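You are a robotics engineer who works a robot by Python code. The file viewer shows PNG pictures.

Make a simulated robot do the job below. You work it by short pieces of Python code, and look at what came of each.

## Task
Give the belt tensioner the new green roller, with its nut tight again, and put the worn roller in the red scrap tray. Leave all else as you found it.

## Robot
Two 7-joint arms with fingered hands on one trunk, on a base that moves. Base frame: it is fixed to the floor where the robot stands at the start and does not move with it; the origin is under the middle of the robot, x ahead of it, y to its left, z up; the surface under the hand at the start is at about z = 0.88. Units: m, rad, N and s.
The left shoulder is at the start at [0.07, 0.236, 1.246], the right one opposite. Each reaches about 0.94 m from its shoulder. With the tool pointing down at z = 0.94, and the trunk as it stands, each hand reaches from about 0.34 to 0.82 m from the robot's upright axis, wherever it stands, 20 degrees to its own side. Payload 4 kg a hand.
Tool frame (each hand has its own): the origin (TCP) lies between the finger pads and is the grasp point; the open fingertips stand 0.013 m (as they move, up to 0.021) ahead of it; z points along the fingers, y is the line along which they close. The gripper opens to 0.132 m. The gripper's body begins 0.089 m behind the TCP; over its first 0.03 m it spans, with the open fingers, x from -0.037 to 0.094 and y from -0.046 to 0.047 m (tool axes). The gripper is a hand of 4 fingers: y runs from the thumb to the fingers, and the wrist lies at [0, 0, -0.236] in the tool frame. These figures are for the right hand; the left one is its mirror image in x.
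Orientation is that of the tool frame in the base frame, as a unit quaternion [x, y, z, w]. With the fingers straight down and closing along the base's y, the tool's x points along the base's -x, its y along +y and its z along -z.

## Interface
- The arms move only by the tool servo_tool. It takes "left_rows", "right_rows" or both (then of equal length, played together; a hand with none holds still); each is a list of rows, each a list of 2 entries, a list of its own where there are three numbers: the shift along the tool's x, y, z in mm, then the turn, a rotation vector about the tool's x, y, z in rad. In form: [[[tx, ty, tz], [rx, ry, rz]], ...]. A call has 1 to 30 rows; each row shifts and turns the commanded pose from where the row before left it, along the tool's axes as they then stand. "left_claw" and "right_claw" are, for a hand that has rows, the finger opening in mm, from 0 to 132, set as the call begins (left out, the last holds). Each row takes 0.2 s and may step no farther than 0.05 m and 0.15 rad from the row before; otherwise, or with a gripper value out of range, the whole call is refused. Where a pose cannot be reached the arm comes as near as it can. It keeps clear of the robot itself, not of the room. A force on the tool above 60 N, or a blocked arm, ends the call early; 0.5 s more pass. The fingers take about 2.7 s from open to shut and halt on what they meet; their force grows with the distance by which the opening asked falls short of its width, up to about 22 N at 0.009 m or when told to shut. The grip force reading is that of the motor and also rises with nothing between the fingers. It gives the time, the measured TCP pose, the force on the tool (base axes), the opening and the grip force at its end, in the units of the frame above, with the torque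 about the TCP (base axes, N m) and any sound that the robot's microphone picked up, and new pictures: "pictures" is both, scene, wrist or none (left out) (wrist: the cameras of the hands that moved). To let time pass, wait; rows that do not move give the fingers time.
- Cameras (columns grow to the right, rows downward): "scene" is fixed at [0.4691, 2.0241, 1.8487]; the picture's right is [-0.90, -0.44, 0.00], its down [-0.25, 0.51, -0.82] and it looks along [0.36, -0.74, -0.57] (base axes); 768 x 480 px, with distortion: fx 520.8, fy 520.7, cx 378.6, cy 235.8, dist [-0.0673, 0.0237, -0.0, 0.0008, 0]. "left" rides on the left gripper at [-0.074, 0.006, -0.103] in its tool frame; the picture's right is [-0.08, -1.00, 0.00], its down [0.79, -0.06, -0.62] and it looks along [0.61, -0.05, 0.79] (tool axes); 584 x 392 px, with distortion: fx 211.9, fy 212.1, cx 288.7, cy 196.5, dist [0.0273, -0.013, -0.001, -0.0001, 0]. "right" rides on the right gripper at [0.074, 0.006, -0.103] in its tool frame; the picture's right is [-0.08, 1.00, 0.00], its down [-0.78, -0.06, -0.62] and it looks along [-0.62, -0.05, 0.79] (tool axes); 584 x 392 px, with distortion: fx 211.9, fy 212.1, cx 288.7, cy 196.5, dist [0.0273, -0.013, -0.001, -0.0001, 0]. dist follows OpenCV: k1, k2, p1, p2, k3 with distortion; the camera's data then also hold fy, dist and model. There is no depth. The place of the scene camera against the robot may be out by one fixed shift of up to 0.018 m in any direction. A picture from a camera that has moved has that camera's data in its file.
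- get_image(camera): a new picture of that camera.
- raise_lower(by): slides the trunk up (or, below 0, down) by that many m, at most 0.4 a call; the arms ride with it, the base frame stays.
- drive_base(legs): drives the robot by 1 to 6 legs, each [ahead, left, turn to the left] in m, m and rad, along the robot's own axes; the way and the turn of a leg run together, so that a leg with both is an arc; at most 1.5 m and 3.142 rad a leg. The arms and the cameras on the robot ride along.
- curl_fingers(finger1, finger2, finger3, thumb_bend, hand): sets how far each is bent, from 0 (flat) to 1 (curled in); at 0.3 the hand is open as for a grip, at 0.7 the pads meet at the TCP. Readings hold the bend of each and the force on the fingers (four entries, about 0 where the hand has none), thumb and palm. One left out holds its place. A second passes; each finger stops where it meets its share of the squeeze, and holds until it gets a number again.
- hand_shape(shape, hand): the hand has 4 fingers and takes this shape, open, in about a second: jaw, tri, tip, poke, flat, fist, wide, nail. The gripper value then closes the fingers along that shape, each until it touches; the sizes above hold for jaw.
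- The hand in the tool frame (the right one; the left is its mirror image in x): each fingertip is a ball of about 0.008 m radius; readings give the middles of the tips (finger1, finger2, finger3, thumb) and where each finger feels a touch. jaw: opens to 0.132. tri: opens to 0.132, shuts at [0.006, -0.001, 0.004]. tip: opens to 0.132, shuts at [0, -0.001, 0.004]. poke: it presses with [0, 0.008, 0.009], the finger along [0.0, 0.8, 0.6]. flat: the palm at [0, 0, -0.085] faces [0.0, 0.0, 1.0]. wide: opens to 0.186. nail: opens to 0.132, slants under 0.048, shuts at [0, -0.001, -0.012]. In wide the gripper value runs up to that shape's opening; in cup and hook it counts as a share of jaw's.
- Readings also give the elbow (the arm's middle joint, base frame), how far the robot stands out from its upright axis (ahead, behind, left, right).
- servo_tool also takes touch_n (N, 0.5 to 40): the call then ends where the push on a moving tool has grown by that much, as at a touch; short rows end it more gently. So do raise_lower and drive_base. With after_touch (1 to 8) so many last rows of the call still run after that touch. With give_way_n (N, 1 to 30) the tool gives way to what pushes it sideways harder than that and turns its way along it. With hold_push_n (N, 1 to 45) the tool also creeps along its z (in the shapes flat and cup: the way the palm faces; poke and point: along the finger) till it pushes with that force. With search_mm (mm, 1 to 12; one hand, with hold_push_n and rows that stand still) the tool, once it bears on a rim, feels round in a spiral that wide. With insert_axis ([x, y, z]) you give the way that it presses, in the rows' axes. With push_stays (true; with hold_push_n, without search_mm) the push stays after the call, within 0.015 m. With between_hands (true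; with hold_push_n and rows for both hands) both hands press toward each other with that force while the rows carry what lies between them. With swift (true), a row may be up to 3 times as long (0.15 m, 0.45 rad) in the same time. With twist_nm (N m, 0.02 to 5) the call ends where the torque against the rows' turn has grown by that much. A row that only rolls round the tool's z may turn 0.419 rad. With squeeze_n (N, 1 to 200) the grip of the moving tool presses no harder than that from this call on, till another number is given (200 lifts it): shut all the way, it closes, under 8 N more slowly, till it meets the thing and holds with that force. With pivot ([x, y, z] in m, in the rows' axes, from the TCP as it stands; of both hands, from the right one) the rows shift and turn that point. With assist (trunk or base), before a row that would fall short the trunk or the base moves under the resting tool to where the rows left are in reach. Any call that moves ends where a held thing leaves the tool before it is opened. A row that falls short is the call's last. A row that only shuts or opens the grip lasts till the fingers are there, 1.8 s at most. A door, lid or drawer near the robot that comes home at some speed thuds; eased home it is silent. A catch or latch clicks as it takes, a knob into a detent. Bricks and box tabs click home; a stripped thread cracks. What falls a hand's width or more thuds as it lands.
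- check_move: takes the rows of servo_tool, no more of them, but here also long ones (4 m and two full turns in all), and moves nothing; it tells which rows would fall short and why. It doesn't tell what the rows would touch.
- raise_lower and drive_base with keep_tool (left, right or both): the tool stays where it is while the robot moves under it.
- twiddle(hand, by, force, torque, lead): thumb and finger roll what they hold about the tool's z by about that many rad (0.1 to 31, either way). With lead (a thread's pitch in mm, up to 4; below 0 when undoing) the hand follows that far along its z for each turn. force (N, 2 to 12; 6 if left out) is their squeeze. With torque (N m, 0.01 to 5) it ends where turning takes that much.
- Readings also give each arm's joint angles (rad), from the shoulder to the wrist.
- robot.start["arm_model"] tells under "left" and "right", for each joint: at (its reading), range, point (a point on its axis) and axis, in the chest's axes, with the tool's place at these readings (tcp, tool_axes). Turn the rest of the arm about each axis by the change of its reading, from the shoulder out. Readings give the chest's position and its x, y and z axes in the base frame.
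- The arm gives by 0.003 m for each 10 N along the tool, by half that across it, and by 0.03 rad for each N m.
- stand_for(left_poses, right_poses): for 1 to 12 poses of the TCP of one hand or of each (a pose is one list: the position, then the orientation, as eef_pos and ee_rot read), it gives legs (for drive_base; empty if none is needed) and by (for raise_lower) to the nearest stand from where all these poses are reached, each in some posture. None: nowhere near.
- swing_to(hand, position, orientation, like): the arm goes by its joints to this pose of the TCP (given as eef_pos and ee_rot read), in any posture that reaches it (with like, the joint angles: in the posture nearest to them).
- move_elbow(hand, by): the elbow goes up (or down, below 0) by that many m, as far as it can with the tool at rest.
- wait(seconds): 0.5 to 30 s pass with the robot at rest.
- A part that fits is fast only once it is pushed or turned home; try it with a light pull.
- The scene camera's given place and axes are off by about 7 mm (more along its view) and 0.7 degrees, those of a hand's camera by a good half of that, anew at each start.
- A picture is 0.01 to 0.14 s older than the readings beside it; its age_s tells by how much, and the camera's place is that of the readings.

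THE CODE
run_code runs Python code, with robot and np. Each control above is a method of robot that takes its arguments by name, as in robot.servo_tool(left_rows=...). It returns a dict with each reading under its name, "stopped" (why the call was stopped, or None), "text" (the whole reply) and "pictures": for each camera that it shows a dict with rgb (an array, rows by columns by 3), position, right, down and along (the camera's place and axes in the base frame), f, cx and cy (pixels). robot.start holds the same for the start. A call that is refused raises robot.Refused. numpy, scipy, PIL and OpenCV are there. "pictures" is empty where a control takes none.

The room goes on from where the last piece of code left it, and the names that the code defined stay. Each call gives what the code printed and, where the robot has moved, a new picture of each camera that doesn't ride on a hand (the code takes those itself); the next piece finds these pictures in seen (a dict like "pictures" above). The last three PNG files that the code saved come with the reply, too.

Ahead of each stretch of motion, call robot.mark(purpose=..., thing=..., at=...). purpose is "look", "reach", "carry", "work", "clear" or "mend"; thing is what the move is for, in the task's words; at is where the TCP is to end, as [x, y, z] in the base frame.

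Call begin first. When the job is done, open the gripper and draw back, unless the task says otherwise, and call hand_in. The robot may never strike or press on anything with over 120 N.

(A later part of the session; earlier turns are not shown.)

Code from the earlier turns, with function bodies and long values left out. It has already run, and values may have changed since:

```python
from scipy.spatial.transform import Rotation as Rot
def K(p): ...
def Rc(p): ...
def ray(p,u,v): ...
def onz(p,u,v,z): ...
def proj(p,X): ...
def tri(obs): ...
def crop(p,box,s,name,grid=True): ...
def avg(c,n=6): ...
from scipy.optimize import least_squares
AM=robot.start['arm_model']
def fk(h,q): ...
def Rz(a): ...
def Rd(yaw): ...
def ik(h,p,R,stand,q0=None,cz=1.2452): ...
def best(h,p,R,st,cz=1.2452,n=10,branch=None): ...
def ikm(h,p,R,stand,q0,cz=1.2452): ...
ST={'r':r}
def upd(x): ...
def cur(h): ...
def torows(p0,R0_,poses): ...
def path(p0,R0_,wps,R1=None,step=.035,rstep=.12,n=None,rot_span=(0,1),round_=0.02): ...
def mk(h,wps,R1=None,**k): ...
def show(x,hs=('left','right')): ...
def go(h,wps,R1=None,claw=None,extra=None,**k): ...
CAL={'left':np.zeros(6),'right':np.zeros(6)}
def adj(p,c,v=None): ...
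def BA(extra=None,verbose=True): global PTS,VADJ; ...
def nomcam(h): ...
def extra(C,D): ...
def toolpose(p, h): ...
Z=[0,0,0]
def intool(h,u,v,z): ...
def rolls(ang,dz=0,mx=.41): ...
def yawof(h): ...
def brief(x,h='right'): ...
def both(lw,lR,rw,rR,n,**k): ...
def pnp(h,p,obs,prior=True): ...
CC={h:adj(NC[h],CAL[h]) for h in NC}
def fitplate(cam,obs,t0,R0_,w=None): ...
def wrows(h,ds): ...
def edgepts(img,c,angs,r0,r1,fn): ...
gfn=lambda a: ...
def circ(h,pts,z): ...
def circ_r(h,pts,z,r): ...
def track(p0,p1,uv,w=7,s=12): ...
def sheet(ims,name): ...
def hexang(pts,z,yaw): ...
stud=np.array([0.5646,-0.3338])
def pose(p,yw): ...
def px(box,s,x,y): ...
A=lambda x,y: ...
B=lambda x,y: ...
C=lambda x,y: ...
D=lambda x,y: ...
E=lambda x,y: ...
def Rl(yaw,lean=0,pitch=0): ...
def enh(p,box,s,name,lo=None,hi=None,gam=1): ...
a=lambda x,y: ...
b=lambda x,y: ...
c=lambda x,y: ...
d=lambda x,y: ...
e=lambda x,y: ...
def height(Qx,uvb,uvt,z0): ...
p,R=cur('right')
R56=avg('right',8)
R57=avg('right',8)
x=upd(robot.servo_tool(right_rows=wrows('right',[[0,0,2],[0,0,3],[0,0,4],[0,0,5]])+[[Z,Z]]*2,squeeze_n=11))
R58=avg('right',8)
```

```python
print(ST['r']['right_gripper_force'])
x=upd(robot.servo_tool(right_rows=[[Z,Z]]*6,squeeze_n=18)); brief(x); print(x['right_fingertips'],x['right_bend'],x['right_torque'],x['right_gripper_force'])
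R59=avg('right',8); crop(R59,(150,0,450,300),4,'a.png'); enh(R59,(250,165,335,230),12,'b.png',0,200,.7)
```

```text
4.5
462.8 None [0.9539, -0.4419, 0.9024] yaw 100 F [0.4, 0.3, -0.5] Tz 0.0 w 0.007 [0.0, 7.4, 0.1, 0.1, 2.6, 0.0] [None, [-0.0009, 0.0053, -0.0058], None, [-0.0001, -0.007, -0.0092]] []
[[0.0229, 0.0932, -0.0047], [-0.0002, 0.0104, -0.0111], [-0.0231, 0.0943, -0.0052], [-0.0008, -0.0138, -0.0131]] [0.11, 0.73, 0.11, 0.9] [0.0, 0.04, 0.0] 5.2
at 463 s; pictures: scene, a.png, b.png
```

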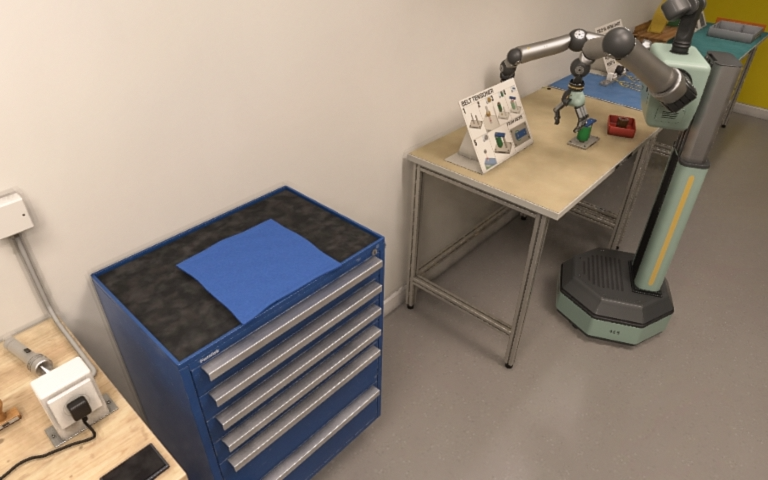

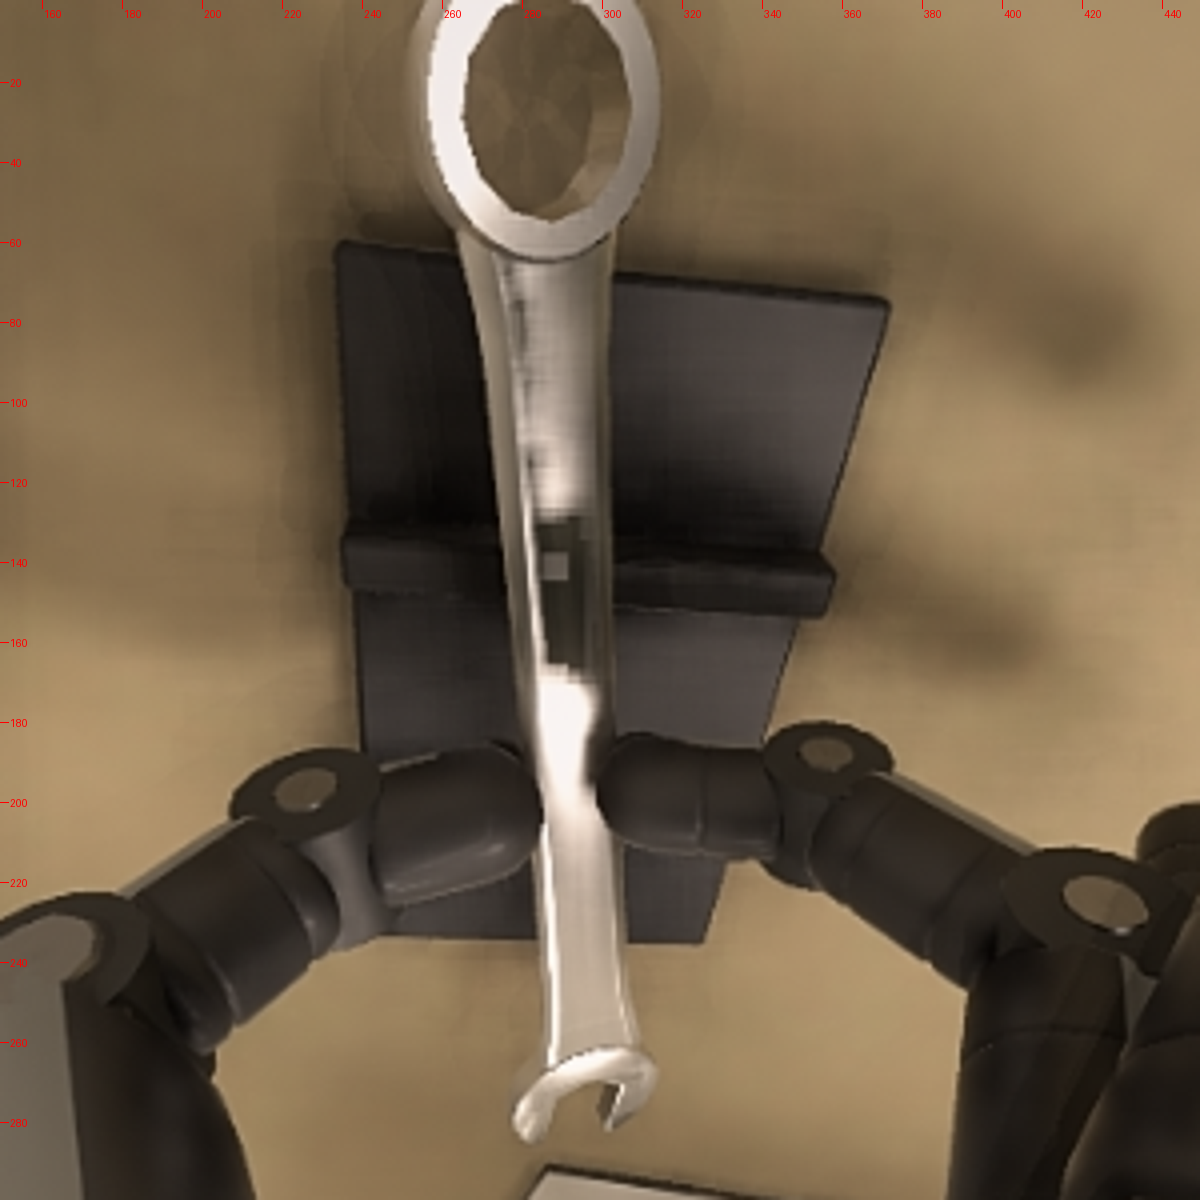

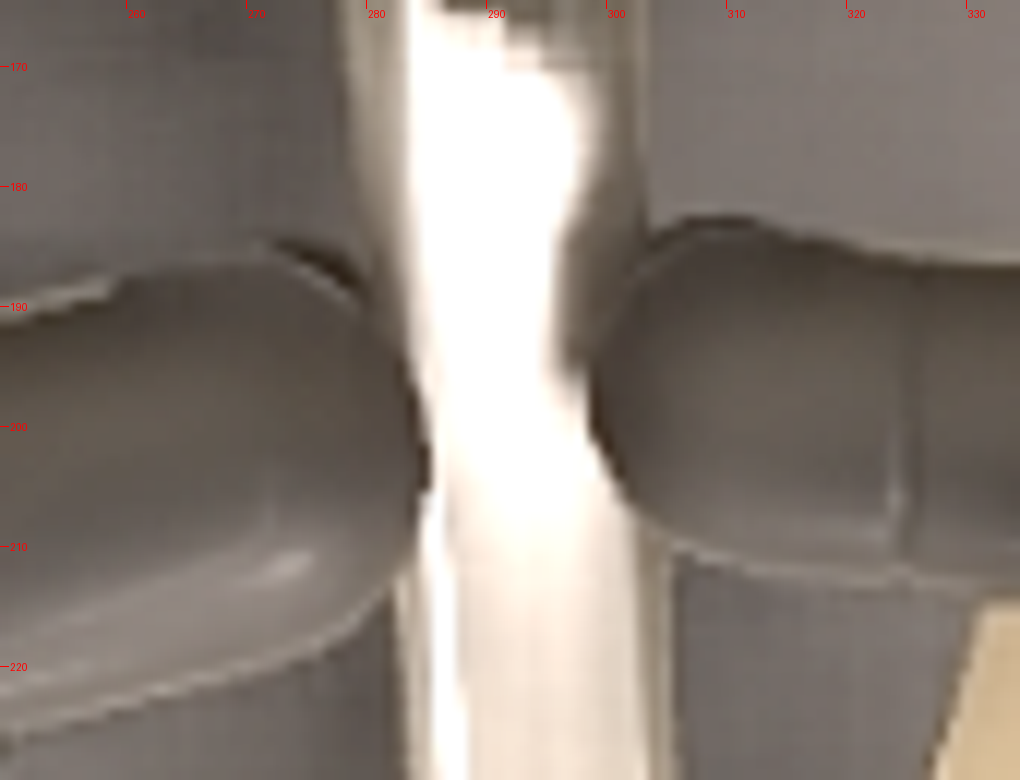

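```python
x=upd(robot.servo_tool(right_rows=[[Z,Z]]*4,right_claw=0,squeeze_n=12)); brief(x); print(x['right_fingertips'],x['right_bend'],x['right_torque'],x['right_gripper_force'])
R60=avg('right',8); crop(R60,(150,0,450,300),3,'a.png')
st=(0.2374,-0.3224,0.141); q0=np.array(x['right_joint angles'])
for phi in range(-80,131,20):
    for ln in (-0.40,):
        P_=np.r_[stud+0.075*np.array([np.cos(np.radians(phi)),np.sin(np.radians(phi))]),0.975]
        q=np.array([2.2,.4,-2.1,2.1,-1.0,.35,np.radians(-(phi+180)+135)])
        s,e_,m=ikm('right',P_,Rl(phi+180,ln),st,q); print(phi,s.round(2),'err %.1f margin %.2f'%(e_,m))
```

```text
463.9 None [0.9539, -0.4419, 0.9024] yaw 100 F [0.9, -0.6, -0.8] Tz 0.0 w 0.007 [0.0, 7.3, 0.0, 0.2, 2.6, 0.0] [None, [-0.001, 0.0048, -0.0051], None, [0.0001, -0.0073, -0.0098]] []
[[0.0229, 0.0919, -0.0036], [-0.0002, 0.0104, -0.0111], [-0.023, 0.093, -0.0046], [-0.0008, -0.0138, -0.0131]] [0.11, 0.73, 0.12, 0.9] [-0.02, 0.02, 0.0] 4.9
-80 [ 2.11  0.5  -2.14  2.2  -1.06  0.62  0.01] err 0.0 margin 0.31
-60 [ 2.15  0.32 -2.19  2.09 -1.08  0.66 -0.33] err 0.0 margin 0.37
-40 [ 2.18  0.15 -2.22  2.01 -1.09  0.67 -0.64] err 0.0 margin 0.35
-20 [ 2.21  0.01 -2.22  1.97 -1.1   0.65 -0.92] err 0.0 margin 0.35
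0 [ 2.23 -0.1  -2.18  1.96 -1.12  0.58 -1.17] err 0.0 margin 0.31
20 [ 2.25 -0.16 -2.12  1.99 -1.14  0.48 -1.4 ] err 0.0 margin 0.24
40 [ 2.26 -0.2  -2.04  2.06 -1.15  0.35 -1.6 ] err 0.0 margin 0.20
60 [ 2.27 -0.22 -1.97  2.17 -1.15  0.22 -1.78] err 0.0 margin 0.18
80 [ 2.27 -0.21 -1.91  2.3  -1.14  0.08 -1.97] err 0.0 margin 0.19
100 [ 2.27 -0.18 -1.86  2.44 -1.12 -0.07 -2.18] err 0.0 margin 0.08
120 [ 2.27 -0.12 -1.85  2.57 -1.05 -0.21 -2.45] err 0.0 margin -0.06
at 464 s; pictures: scene, a.png
```

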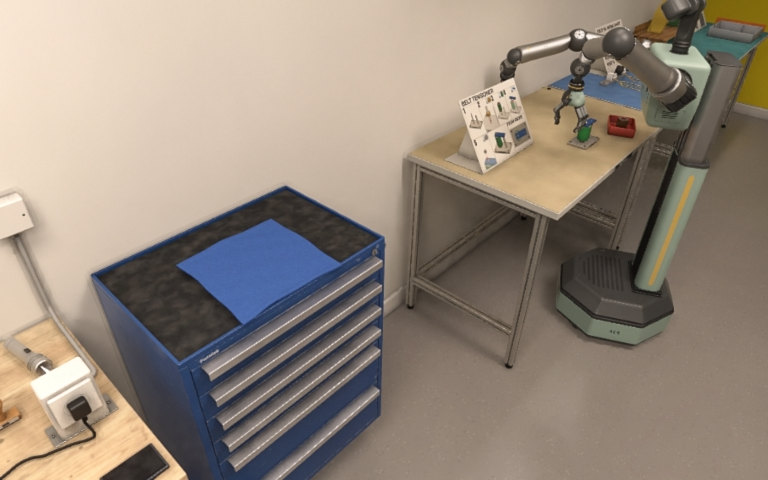

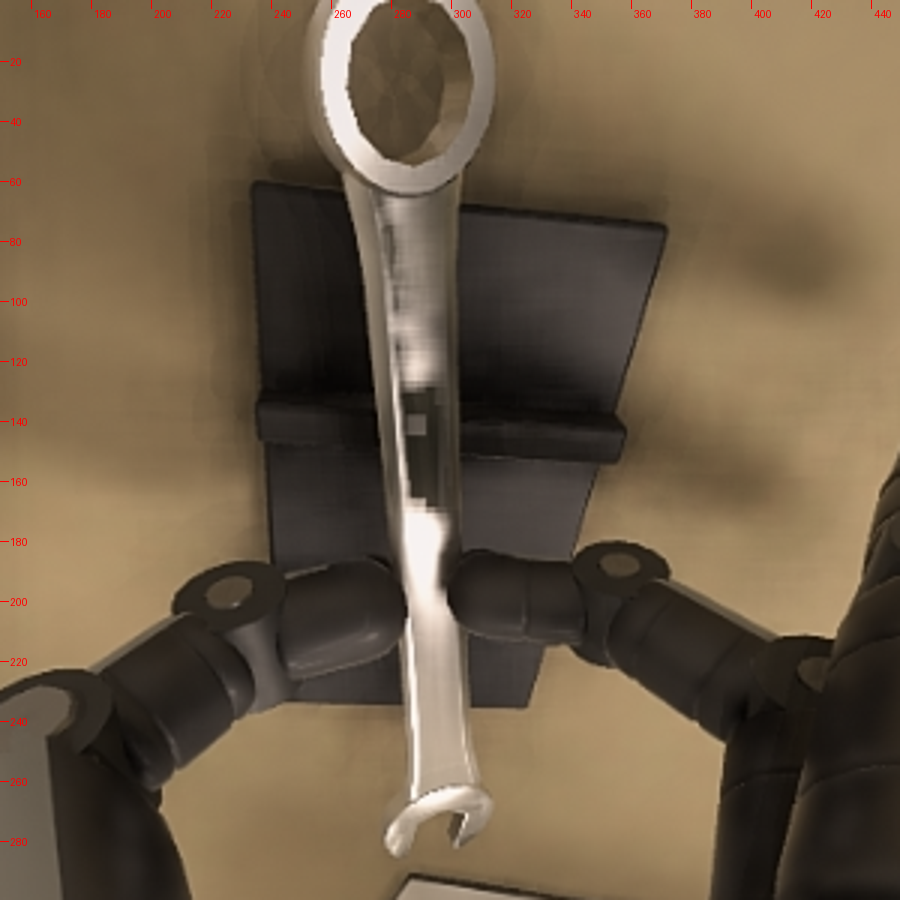

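```python
R60=avg('right',12)
enh(R60,(250,0,320,70),14,'a.png')
enh(R60,(270,250,322,292),20,'b.png')
enh(R56,(266,255,320,292),20,'c.png')
```

```text
at 464 s; pictures: a.png, b.png, c.png
```

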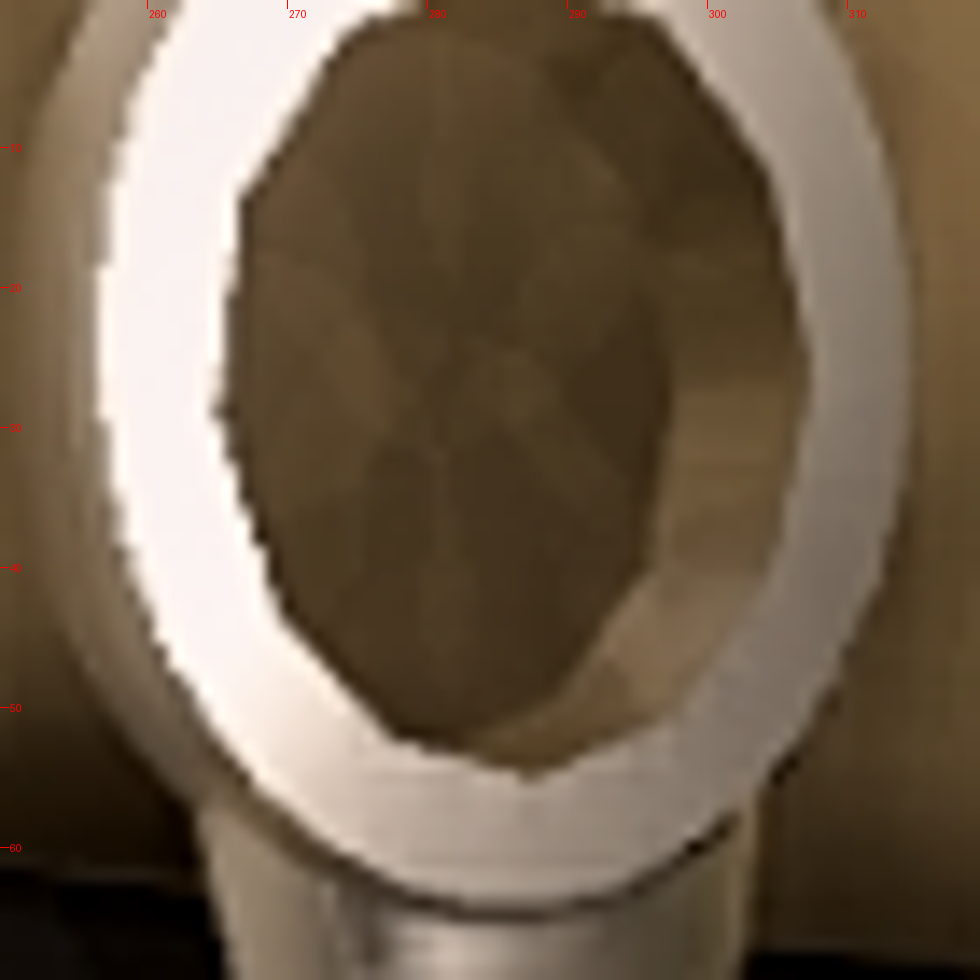

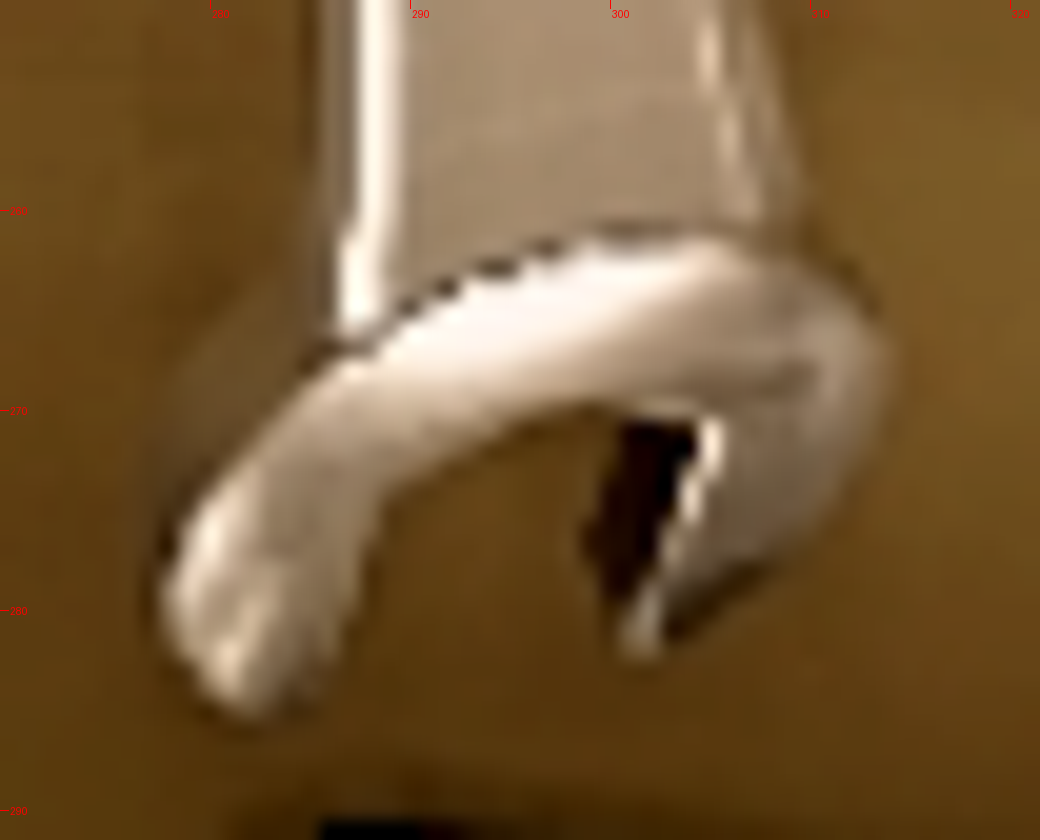

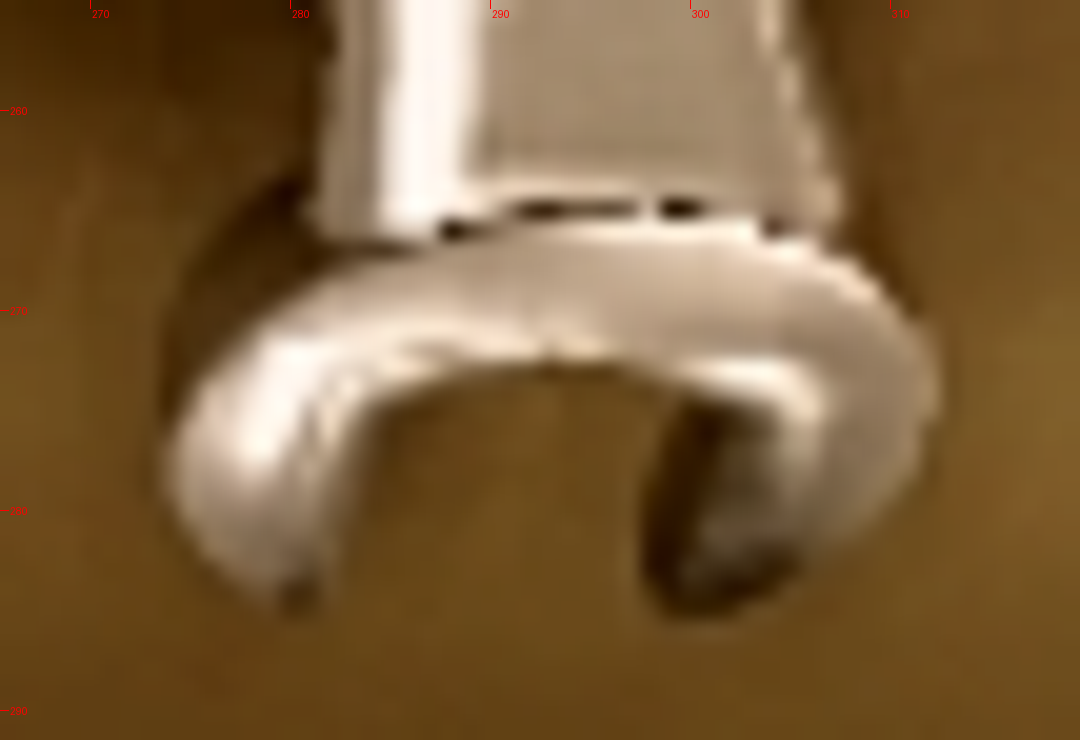

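```python
def rv(k,z,r=7.45): return np.array([r*np.cos(np.radians(k)),r*np.sin(np.radians(k)),z])/1000
jd=np.array([np.cos(np.radians(-15)),np.sin(np.radians(-15)),0]); jn=np.array([-jd[1],jd[0],0]); JC=np.array([.150,0,0])
def jp(al,lat,z=3): return JC+(jd*al+jn*lat+np.array([0,0,z]))/1000
a=lambda x,y:px((250,0),14,x,y); b=lambda x,y:px((270,250),20,x,y)
ob=[(rv(k,4.5),a(*uv)) for k,uv in {0:(530,783),30:(675,725),60:(770,575),90:(812,372),120:(768,175),150:(650,15),-30:(395,742),-60:(280,615),-90:(217,410),-120:(243,200),-150:(350,25)}.items()]
ob+=[(rv(k,-4.5),a(*uv)) for k,uv in {90:(675,385),60:(650,570),30:(565,700)}.items()]
ob+=[(jp(-3.75,6.95),b(705,420)),(jp(9.3,7.1),b(632,655)),(jp(-3.75,-6.95),b(388,495)),(jp(9.3,-7.1),b(300,710))]
def fitsp(cam,ob,t0,R0_,pri=None):
    M=np.array([o[0] for o in ob]); U=np.array([o[1] for o in ob])
    def f(v):
        Rr=Rot.from_rotvec(v[3:]).as_matrix()@R0_; r=((proj(cam,M@Rr.T+t0+v[:3])-U)/.5).ravel()
        return r if pri is None else np.r_[r,pri(t0+v[:3],Rr)]
    s=least_squares(f,np.zeros(6),x_scale=[1e-3]*3+[1e-2]*3); print('res px',np.round(np.abs(s.fun[:2*len(ob)]).reshape(-1,2).max(1)*.5,1))
    return t0+s.x[:3],Rot.from_rotvec(s.x[3:]).as_matrix()@R0_
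R0s=np.array([[-1,0,0],[0,1,0],[0,0,-1.]]).T
tS,RS=fitsp(CC['right'],ob,np.array([.076,0,-.008]),Rot.from_rotvec([.37,0,0]).as_matrix()@R0s)
print(tS,'\n',RS,'\nrot',np.degrees(Rot.from_matrix(RS@R0s.T).as_rotvec()),'mid',tS+RS@[.076,0,0],'jaw',tS+RS@JC)
print(AM['left']['range'])
```

```text
res px [0.4 0.5 0.2 0.6 0.4 0.9 0.2 0.4 0.2 0.2 0.3 0.2 0.3 0.7 0.9 0.7 0.5 0.4]
[ 0.0737  0.0016 -0.0079] 
 [[-0.9993 -0.0349 -0.014 ]
 [-0.0376  0.9447  0.3256]
 [ 0.0018  0.3259 -0.9454]] 
rot [19.0182  0.4623  2.117 ] mid [-0.0023 -0.0012 -0.0078] jaw [-0.0762 -0.004  -0.0076]
[[-1.15192, 2.96706], [-0.40143, 2.56563], [-2.56563, 2.56563], [0.03491, 2.51327], [-1.46608, 1.46608], [-2.00713, 2.00713], [-3.00197, 3.00197]]
at 464 s; pictures: none, as the robot has not moved
```

```python
def spR(head): return Rz(np.radians(head))
def Lgrasp(t,Rs,al=72,s0=.017,p0=-.0028,back=0):
    a_,p_,h_=Rs[:,0],-Rs[:,1],Rs[:,2]; A_=np.radians(al)
    z=a_*np.cos(A_)-p_*np.sin(A_); y=-h_; Rr=np.c_[np.cross(y,z),y,z]
    return t+a_*s0+p_*p0-Rr@np.array([0,-.001,.0045+back]),Rr
def Rhold(t,Rs):
    Rr=Rs@RS.T; return t-Rr@tS,Rr
Rs_h=spR(247.7); jaw_h=np.array([0.595,-0.294,1.005]); t_h=jaw_h-Rs_h@JC
pR,RR=Rhold(t_h,Rs_h); pL,RL=Lgrasp(t_h,Rs_h); pLp,_=Lgrasp(t_h,Rs_h,back=.05)
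print(t_h,pR,RR[:,2],pL,pLp,RL)
q0L=np.array(ST['r']['left_joint angles'])
pl,Rl0=cur('left'); q=q0L
for pp,RRr in path(pl,Rl0,[pLp],RL,n=8):
    q,e_,m=ikm('left',pp,RRr,st,q); print(q.round(2),'%.1f %.2f'%(e_,m))
for hd in (247.7,225,200):
    Rs_=spR(hd); t_=np.r_[stud,.9793]-Rs_@JC; pp,RRr=Lgrasp(t_,Rs_); q,e_,m=ikm('left',pp,RRr,st,q); print(hd,pp,pp-RRr[:,2]*.236,q.round(2),'%.1f %.2f'%(e_,m))
pr,Rr0=cur('right')
posR=path(pr,Rr0,[[0.95,-0.442,0.945],[0.77,-0.385,1.035],[0.665,-0.28,1.03],pR],RR,n=30,rot_span=(0.2,0.99),round_=.04)
rowsR=torows(pr,Rr0,posR); print(max(np.linalg.norm(r[1]) for r in rowsR),max(np.linalg.norm(r[0]) for r in rowsR), Rot.from_matrix(RR@Rr0.T).as_rotvec())
rowsL=torows(pl,Rl0,path(pl,Rl0,[pLp],RL,n=20))+[[Z,Z]]*10; print(max(np.linalg.norm(r[1]) for r in rowsL))
print(robot.check_move(left_rows=rowsL,right_rows=rowsR)['text'])
```

```text
[ 0.6519 -0.1552  1.005 ] [ 0.6273 -0.2248  0.998 ] [ 0.3009 -0.1254 -0.9454] [ 0.6446 -0.1691  1.004 ] [ 0.6065 -0.1368  1.004 ] [[-0.6468 -0.      0.7627]
 [-0.7627 -0.     -0.6468]
 [ 0.     -1.      0.    ]]
[ 2.3   0.59 -2.08  2.33 -1.05  0.3  -0.34] 0.0 0.19
[ 2.25  0.76 -2.02  2.48 -1.05  0.06 -0.37] 0.0 0.03
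[ 2.21  0.95 -2.07  2.63 -0.95 -0.23 -0.51] 0.0 -0.12
[ 2.08  1.24 -2.15  2.72 -0.72 -0.49 -0.93] 0.1 -0.20
[ 1.07  1.55 -1.55  2.71 -0.2  -0.51 -1.71] 0.1 -0.20
[-0.05  1.57 -0.85  2.63  0.35 -0.24 -2.24] 0.0 -0.12
[ 0.55  1.5  -1.64  2.52  0.59  0.04 -2.42] 0.0 -0.00
[ 0.59  1.45 -1.74  2.44  0.68  0.17 -2.46] 0.0 0.07
247.7 [ 0.6142 -0.2089  0.9783] [ 0.4342 -0.0563  0.9783] [ 0.66  1.16 -1.9   2.4   0.79  0.01 -2.61] 0.0 0.11
225 [ 0.6586 -0.2377  0.9783] [ 0.5514 -0.0274  0.9783] [ 0.86  1.13 -1.7   2.16  0.3   0.29 -2.26] 0.0 0.35
200 [ 0.6904 -0.2864  0.9783] [ 0.6821 -0.0506  0.9783] [ 1.03  0.86 -1.62  1.8  -0.04  0.71 -2.17] 0.0 0.71
0.11576962918657521 16.318007385250088 [-0.3732  0.0549  2.5884]
0.08654760315631761
left hand would fall short: row 6, 7, 8, 9, 10, 11, 12, 13, 14, 15, 16, 17, 18, 19 (row 6: joint 4 at its end (1 is at the shoulder); short by 0.002 m and 0.07 rad; another posture of the arm reaches the last pose; with assist the robot looks for a place from which the rows are in reach)
left fingertips at the last pose, as now bent (base frame): [[0.627, -0.121, 0.959], [0.613, -0.139, 0.958], [0.598, -0.157, 0.959], [0.611, -0.138, 1.051]]
right fingertips at the last pose, as now bent (base frame): [[0.716, -0.232, 1.028], [0.633, -0.225, 1.008], [0.7, -0.275, 1.03], [0.611, -0.217, 1.002]]
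at 464 s; pictures: scene
```

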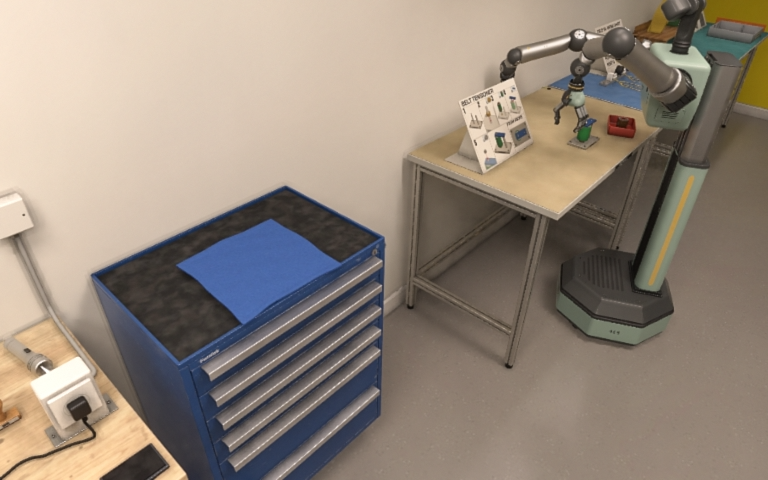

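```python
for dz in (0.08,0.12,0.16):
    cz=1.2452+dz; print('dz',dz); q=q0L
    for pp,RRr in path(pl+[0,0,dz],Rl0,[pLp],RL,n=8):
        q,e_,m=ikm('left',pp,RRr,st,q,cz); print('   ',q.round(2),'%.1f %.2f'%(e_,m))
    for hd in (247.7,225,200):
        Rs_=spR(hd); t_=np.r_[stud,.9793]-Rs_@JC; pp,RRr=Lgrasp(t_,Rs_); q,e_,m=ikm('left',pp,RRr,st,q,cz); print('  ',hd,q.round(2),'%.1f %.2f'%(e_,m))
    q,e_,m=ikm('right',pR,RR,st,[2.27,-.2,-1.95,2.1,-1.15,.17,-1.85],cz); print('   R',q.round(2),'%.1f %.2f'%(e_,m))
# left hand returning the spanner on edge
def Rs_edge(beta,head=89.0): return spR(head)@Rot.from_rotvec([np.radians(-(90+beta)),0,0]).as_matrix()
Re=Rs_edge(25); print(Re)
pp,RRr=Lgrasp(np.array([0.955,-0.519,0.901]),Re); print(pp,RRr,pp-RRr[:,2]*.236)
for s_ in [(0.2374,-0.3224,-0.5),(0.25,-0.38,-0.4),(0.25,-0.42,-0.3),(0.24,-0.40,-0.5),(0.26,-0.34,-0.6)]:
    q,e_,m=ikm('left',pp,RRr,s_,[1.7,.2,-2.2,.9,-1,.5,-2]); print(s_,q.round(2),'%.1f %.2f'%(e_,m))
    q,e_,m=ikm('left',pp,RRr,s_,[1.7,.2,-2.2,.9,-1,.5,2]); print(s_,q.round(2),'%.1f %.2f'%(e_,m))
```

```text
dz 0.08
    [ 2.29  0.59 -2.08  2.33 -1.05  0.28 -0.34] 0.0 0.19
    [ 2.2   0.75 -2.03  2.48 -1.05  0.01 -0.38] 0.0 0.03
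    [ 2.07  0.96 -2.05  2.62 -0.95 -0.34 -0.57] 0.0 -0.11
    [ 1.72  1.28 -2.    2.67 -0.63 -0.6  -1.15] 0.0 -0.16
    [ 0.28  1.47 -1.01  2.62 -0.01 -0.51 -2.  ] 0.0 -0.10
    [ 0.63  1.44 -1.71  2.48  0.49 -0.17 -2.37] 0.0 0.03
    [ 0.55  1.34 -1.78  2.31  0.69  0.13 -2.46] 0.0 0.20
    [ 0.46  1.28 -1.73  2.21  0.76  0.27 -2.47] 0.0 0.30
   247.7 [ 0.51  1.05 -1.84  2.15  0.83  0.14 -2.58] 0.0 0.36
   225 [ 0.75  1.01 -1.73  1.95  0.38  0.41 -2.33] 0.0 0.57
   200 [ 0.97  0.75 -1.73  1.6   0.07  0.81 -2.24] 0.0 0.76
   R [ 2.04 -0.23 -2.03  1.97 -1.18  0.07 -2.09] 0.0 0.17
dz 0.12
    [ 2.28  0.59 -2.09  2.33 -1.05  0.27 -0.34] 0.0 0.19
    [ 2.17  0.75 -2.03  2.48 -1.05 -0.02 -0.39] 0.0 0.03
    [ 1.99  0.97 -2.02  2.61 -0.96 -0.39 -0.6 ] 0.0 -0.09
    [ 1.5   1.3  -1.88  2.64 -0.57 -0.64 -1.28] 0.0 -0.13
    [ 0.41  1.43 -1.25  2.56  0.1  -0.48 -2.1 ] 0.0 -0.05
    [ 0.61  1.37 -1.77  2.4   0.54 -0.13 -2.4 ] 0.0 0.12
    [ 0.48  1.27 -1.75  2.2   0.72  0.17 -2.46] 0.0 0.31
    [ 0.37  1.2  -1.67  2.09  0.78  0.32 -2.46] 0.0 0.43
   247.7 [ 0.43  0.98 -1.79  2.02  0.84  0.2  -2.55] 0.0 0.45
   225 [ 0.7   0.94 -1.75  1.83  0.43  0.47 -2.34] 0.0 0.67
   200 [ 0.93  0.69 -1.77  1.48  0.12  0.86 -2.25] 0.0 0.75
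   R [ 1.91 -0.25 -2.07  1.92 -1.21 -0.03 -2.1 ] 0.0 0.15
dz 0.16
    [ 2.27  0.59 -2.09  2.33 -1.05  0.27 -0.34] 0.0 0.19
    [ 2.14  0.75 -2.03  2.48 -1.05 -0.05 -0.39] 0.0 0.04
    [ 1.9   0.98 -1.99  2.59 -0.96 -0.44 -0.64] 0.0 -0.08
    [ 1.19  1.31 -1.64  2.6  -0.53 -0.67 -1.41] 0.0 -0.09
    [ 0.69  1.4  -1.63  2.5   0.23 -0.46 -2.18] 0.0 0.01
    [ 0.57  1.31 -1.78  2.31  0.58 -0.09 -2.42] 0.0 0.21
    [ 0.41  1.19 -1.71  2.08  0.74  0.22 -2.45] 0.0 0.43
    [ 0.28  1.12 -1.61  1.95  0.78  0.38 -2.45] 0.0 0.56
   247.7 [ 0.36  0.92 -1.74  1.88  0.84  0.27 -2.52] 0.0 0.48
   225 [ 0.65  0.87 -1.76  1.69  0.48  0.53 -2.33] 0.0 0.67
   200 [ 0.88  0.62 -1.8   1.34  0.18  0.92 -2.26] 0.0 0.74
   R [ 1.78 -0.26 -2.11  1.86 -1.23 -0.13 -2.13] 0.0 0.14
[[ 0.0175  0.4226 -0.9062]
 [ 0.9998 -0.0074  0.0158]
 [ 0.     -0.9063 -0.4226]]
[ 0.9556 -0.5034  0.9028] [[-0.114   0.9062  0.4073]
 [ 0.9532 -0.0158  0.302 ]
 [ 0.2801  0.4226 -0.8619]] [ 0.8594 -0.5747  1.1062]
(0.2374, -0.3224, -0.5) [ 1.31 -0.39 -2.96 -0.11 -1.4   0.75 -3.58] 3.9 -0.58
(0.2374, -0.3224, -0.5) [ 1.61 -0.09 -2.17  0.64 -1.41 -0.    2.89] 0.0 0.06
(0.25, -0.38, -0.4) [ 1.78 -0.11 -2.42  1.   -1.22  0.19 -3.16] 0.2 -0.16
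(0.25, -0.38, -0.4) [ 1.65 -0.02 -2.09  0.89 -1.42 -0.1   2.95] 0.0 0.05
(0.25, -0.42, -0.3) [ 1.85 -0.21 -2.6   1.08 -1.04  0.31 -3.07] 0.6 -0.07
(0.25, -0.42, -0.3) [ 1.66 -0.06 -2.1   0.91 -1.39 -0.11  2.92] 0.0 0.08
(0.24, -0.4, -0.5) [ 1.88  0.06 -2.54  1.23 -1.12  0.18 -3.03] 0.0 -0.03
(0.24, -0.4, -0.5) [ 1.68  0.22 -2.05  1.11 -1.44 -0.18  3.03] 0.0 -0.03
(0.26, -0.34, -0.6) [ 1.85  0.07 -2.49  1.21 -1.2   0.19 -2.98] 0.0 0.02
(0.26, -0.34, -0.6) [ 1.66  0.22 -2.02  1.09 -1.5  -0.18  3.11] 0.0 -0.10
at 464 s; pictures: none, as the robot has not moved
```

```python
robot.mark(purpose="carry",thing="spanner",at=[float(v) for v in pR])
x=upd(robot.raise_lower(by=0.10)); show(x)
def ease(n):
    w=np.ones(n); w[0]=w[-1]=.45
    if n>=8: w[1]=w[-2]=.85
    return np.cumsum(w)/w.sum()
def wristpath(p0,R0_,p1,R1,ctrl,n):
    w0=p0-R0_[:,2]*.236; w1=p1-R1[:,2]*.236; rv_=Rot.from_matrix(R1@R0_.T).as_rotvec(); out=[]
    for u in ease(n):
        Rr=Rot.from_rotvec(rv_*u).as_matrix()@R0_; w=(1-u)**2*w0+2*u*(1-u)*np.array(ctrl)+u*u*w1; out.append((w+Rr[:,2]*.236,Rr))
    return out
pl,Rl0=cur('left'); pr,Rr0=cur('right'); cz=x['chest position'][2]
posL=wristpath(pl,Rl0,pLp,RL,(0.56,0.16,1.17),22); q=np.array(x['left_joint angles'])
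for pp,RRr in posL[1::2]:
    q,e_,m=ikm('left',pp,RRr,st,q,cz); print(pp,q.round(2),'%.1f %.2f'%(e_,m))
rowsL=torows(pl,Rl0,posL)+[[Z,Z]]*6
posR=path(pr,Rr0,[[0.77,-0.385,1.035],[0.665,-0.28,1.03],pR],RR,n=28,rot_span=(0.12,0.99),round_=.05)
rowsR=torows(pr,Rr0,posR); print(max(np.linalg.norm(r[1]) for r in rowsR),max(np.linalg.norm(r[0]) for r in rowsL))
print(robot.check_move(left_rows=rowsL,right_rows=rowsR)['text'])
R61=avg('right',4); crop(R61,(150,0,450,300),3,'a.png')
```

```text
t 465.7 stopped: None
left [0.6266, -0.1394, 1.1284] yaw 72.5 z [-0.0032 -0.0024 -1.    ] F [-0.3, -0.1, -0.3] T [0.06, -0.02, -0.03] w 0.075 gf 0.0 ff [0.0, 0.0, 0.0, 0.1, 0.0, 0.0] q [2.234, 0.527, -2.014, 2.229, -1.155, 0.394, -0.363]
right [0.9541, -0.442, 1.0015] yaw 100.2 z [-0.0528 -0.0132 -0.9985] F [-0.1, 0.1, -1.5] T [-0.01, -0.01, 0.01] w 0.007 gf 5.3 ff [0.1, 7.1, 0.1, 0.1, 2.5, 0.0] q [1.721, 0.155, -2.335, 0.733, -1.19, 0.661, -0.972]
  > right_touch: [-, [-0.0009, 0.0046, -0.0051], -, [0.0002, -0.0064, -0.0099]]
[ 0.6383 -0.115   1.1051] [ 2.23  0.63 -2.13  2.27 -1.07  0.24 -0.46] 0.0 0.24
[ 0.6544 -0.0848  1.0743] [ 2.09  0.85 -2.09  2.31 -1.07  0.   -0.65] 0.0 0.20
[ 0.6675 -0.0632  1.0493] [ 1.88  1.07 -1.98  2.33 -1.02 -0.19 -0.9 ] 0.0 0.18
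[ 0.6769 -0.0497  1.03  ] [ 1.48  1.26 -1.67  2.32 -0.91 -0.3  -1.2 ] 0.0 0.19
[ 0.6819 -0.0439  1.0159] [ 0.48  1.3  -0.71  2.31 -0.82 -0.35 -1.53] 0.0 0.21
[ 0.6819 -0.0453  1.0065] [-0.06  1.26 -0.3   2.29 -0.59 -0.3  -1.82] 0.0 0.22
[ 0.6766 -0.0536  1.0011] [-0.34  0.8   0.14  2.25 -0.82 -0.26 -2.18] 0.0 0.26
[ 0.6655 -0.0684  0.9991] [-0.46  0.66  0.19  2.23 -0.76 -0.12 -2.4 ] 0.0 0.28
[ 0.6484 -0.0894  0.9997] [-0.56  1.02 -0.15  2.22 -0.13  0.09 -2.44] 0.0 0.29
[ 0.625  -0.1162  1.002 ] [-0.13  1.26 -0.96  2.18  0.45  0.23 -2.45] 0.0 0.33
[ 0.6065 -0.1368  1.004 ] [ 0.41  1.24 -1.7   2.14  0.77  0.3  -2.47] 0.0 0.37
0.11301623770241162 24.37008607561783
every row is in reach
left fingertips at the last pose, as now bent (base frame): [[0.624, -0.121, 0.96], [0.61, -0.139, 0.959], [0.595, -0.157, 0.96], [0.608, -0.138, 1.052]]
right fingertips at the last pose, as now bent (base frame): [[0.717, -0.232, 1.031], [0.633, -0.226, 1.01], [0.7, -0.275, 1.032], [0.611, -0.218, 1.004]]
at 466 s; pictures: scene, a.png
```

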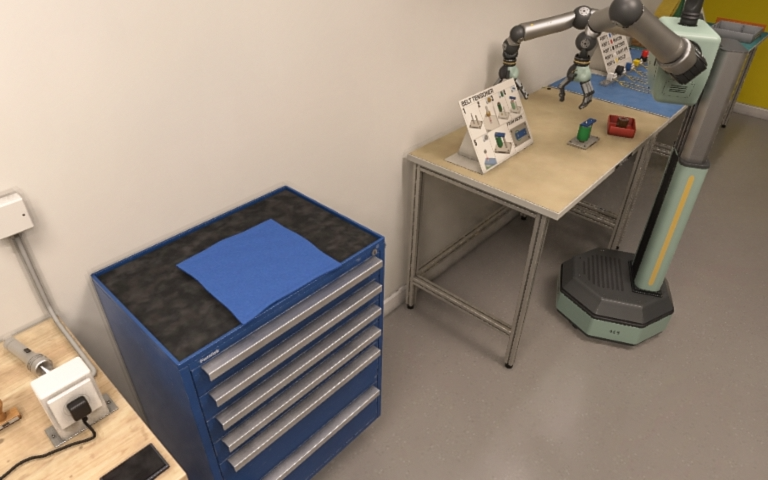

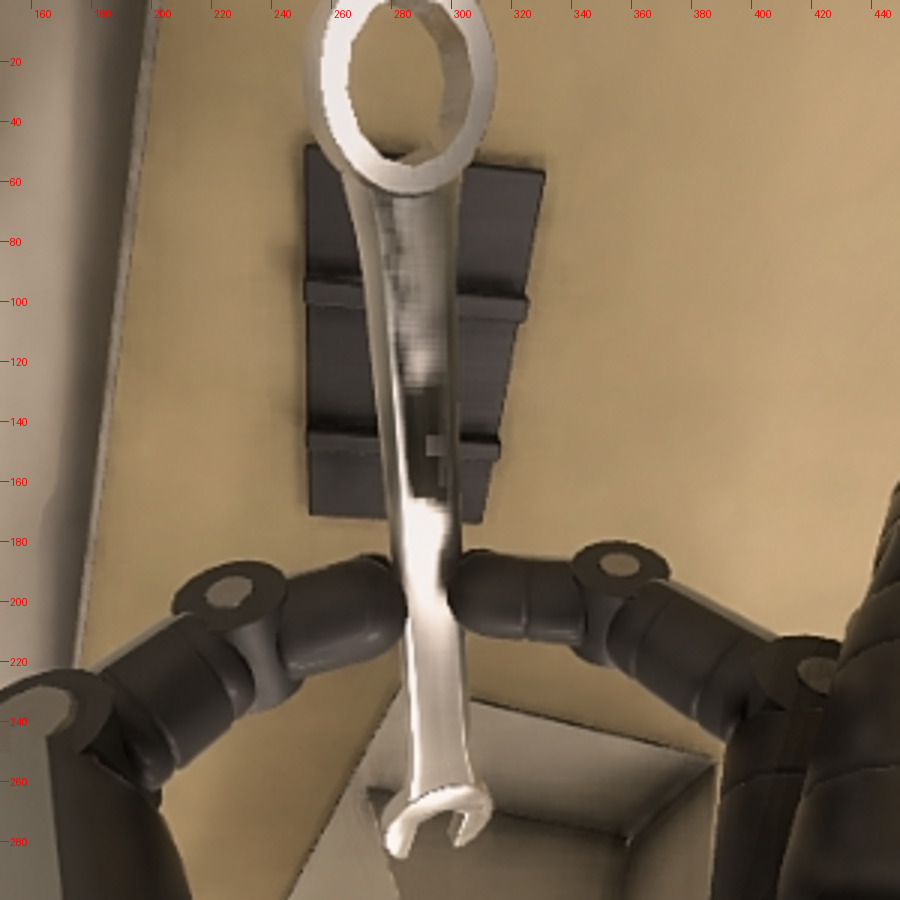

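```python
x=upd(robot.servo_tool(left_rows=rowsL,right_rows=rowsR,left_claw=34)); show(x); print(x['left_elbow'],x['right_elbow'])
R62=avg('right',8); L23=avg('left',8); crop(R62,(0,0,584,392),2,'a.png'); crop(L23,(0,0,584,392),2,'b.png')
```

```text
t 471.8 stopped: None
left [0.6052, -0.1349, 1.0057] yaw 49.8 z [ 0.7642 -0.645   0.0025] F [-0.7, 0.8, 0.3] T [0.03, -0.05, 0.02] w 0.0345 gf 0.2 ff [0.0, 0.1, 0.0, 0.1, 0.0, 0.0] q [0.75, 1.192, -2.114, 2.142, 0.932, 0.262, -2.436]
right [0.6265, -0.2239, 0.9965] yaw -110.5 z [ 0.3077 -0.1249 -0.9432] F [1.0, 0.6, -0.9] T [-0.01, -0.03, 0.0] w 0.0059 gf 5.1 ff [0.0, 8.1, 0.1, 0.0, 3.8, 0.0] q [2.009, -0.257, -2.08, 1.97, -1.152, 0.019, -2.061]
  > right_touch: [-, [-0.0006, 0.0048, -0.0054], -, [-0.0001, -0.0074, -0.01]]
  > left joints allow a turn about the tool's z of: [0.524, -5.411]
  > right joints allow a turn about the tool's z of: [5.061, -0.873]
[0.3166, 0.2472, 1.2236] [0.6231, -0.3821, 1.4734]
at 472 s; pictures: scene, a.png, b.png
```

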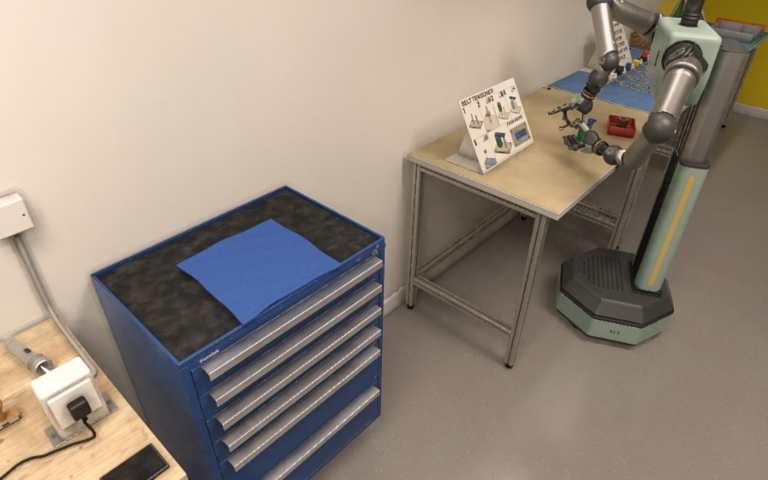

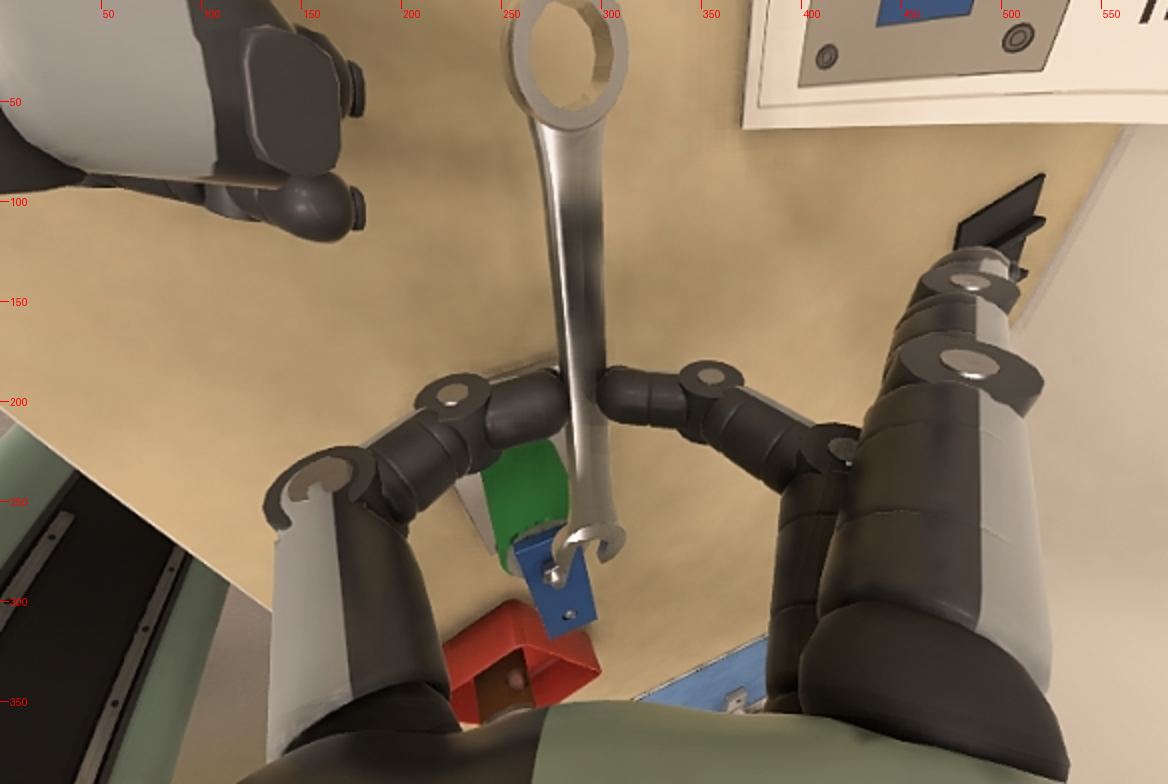

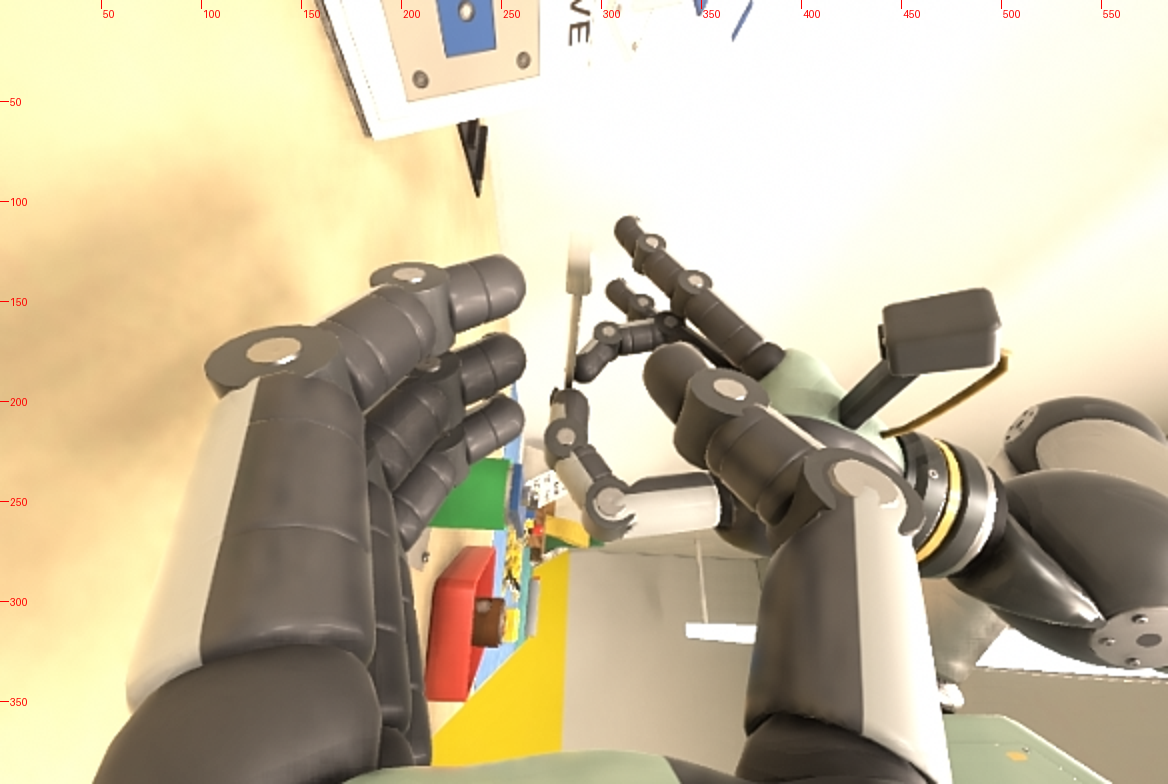

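```python
enh(R62,(245,0,320,70),13,'a.png')
enh(R62,(255,250,322,300),16,'b.png')
enh(L23,(255,100,330,205),10,'c.png',60,255,2.0)
pr,Rr0=cur('right'); pl,Rl0=cur('left')
tw=pr+Rr0@tS; Rw=Rr0@RS; print(tw,Rw)
QL23=adj(L23,CAL['left']); Q62=adj(R62,CAL['right'])
for nm,P_ in [('ring top',[0,0,.0045]),('ring bot',[0,0,-.0045]),('ring end',[-.0105,0,0]),('s17',[.017,0,0]),('s60',[.06,0,0])]: print(nm,proj(QL23,tw+Rw@P_))
print('L tips in R cam',proj(Q62,np.array(x['left_fingertips'])@Rl0.T+pl)); print(x['left_fingertips'])
print('R tips in L cam',proj(QL23,np.array(x['right_fingertips'])@Rr0.T+pr))
```

```text
[ 0.6513 -0.1544  1.0038] [[-0.383   0.9237 -0.0078]
 [-0.9238 -0.383  -0.0017]
 [-0.0046  0.0065  1.    ]]
ring top [[295.7418 132.1594]]
ring bot [[283.0608 131.0954]]
ring end [[290.6678 118.7236]]
s17 [[287.6594 149.5823]]
s60 [[284.3342 183.6039]]
L tips in R cam [[141.5304 -41.8072]
 [148.0428  43.0618]
 [154.2827 106.3551]
 [101.9564  47.8662]]
[[-0.0236, 0.0245, 0.0048], [-0.0001, 0.025, 0.0049], [0.0232, 0.0255, 0.0052], [-0.0005, -0.0273, 0.0043]]
R tips in L cam [[311.9903 116.3381]
 [289.0076 184.6604]
 [306.9512 145.9789]
 [283.0824 203.7374]]
at 472 s; pictures: a.png, b.png, c.png
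```

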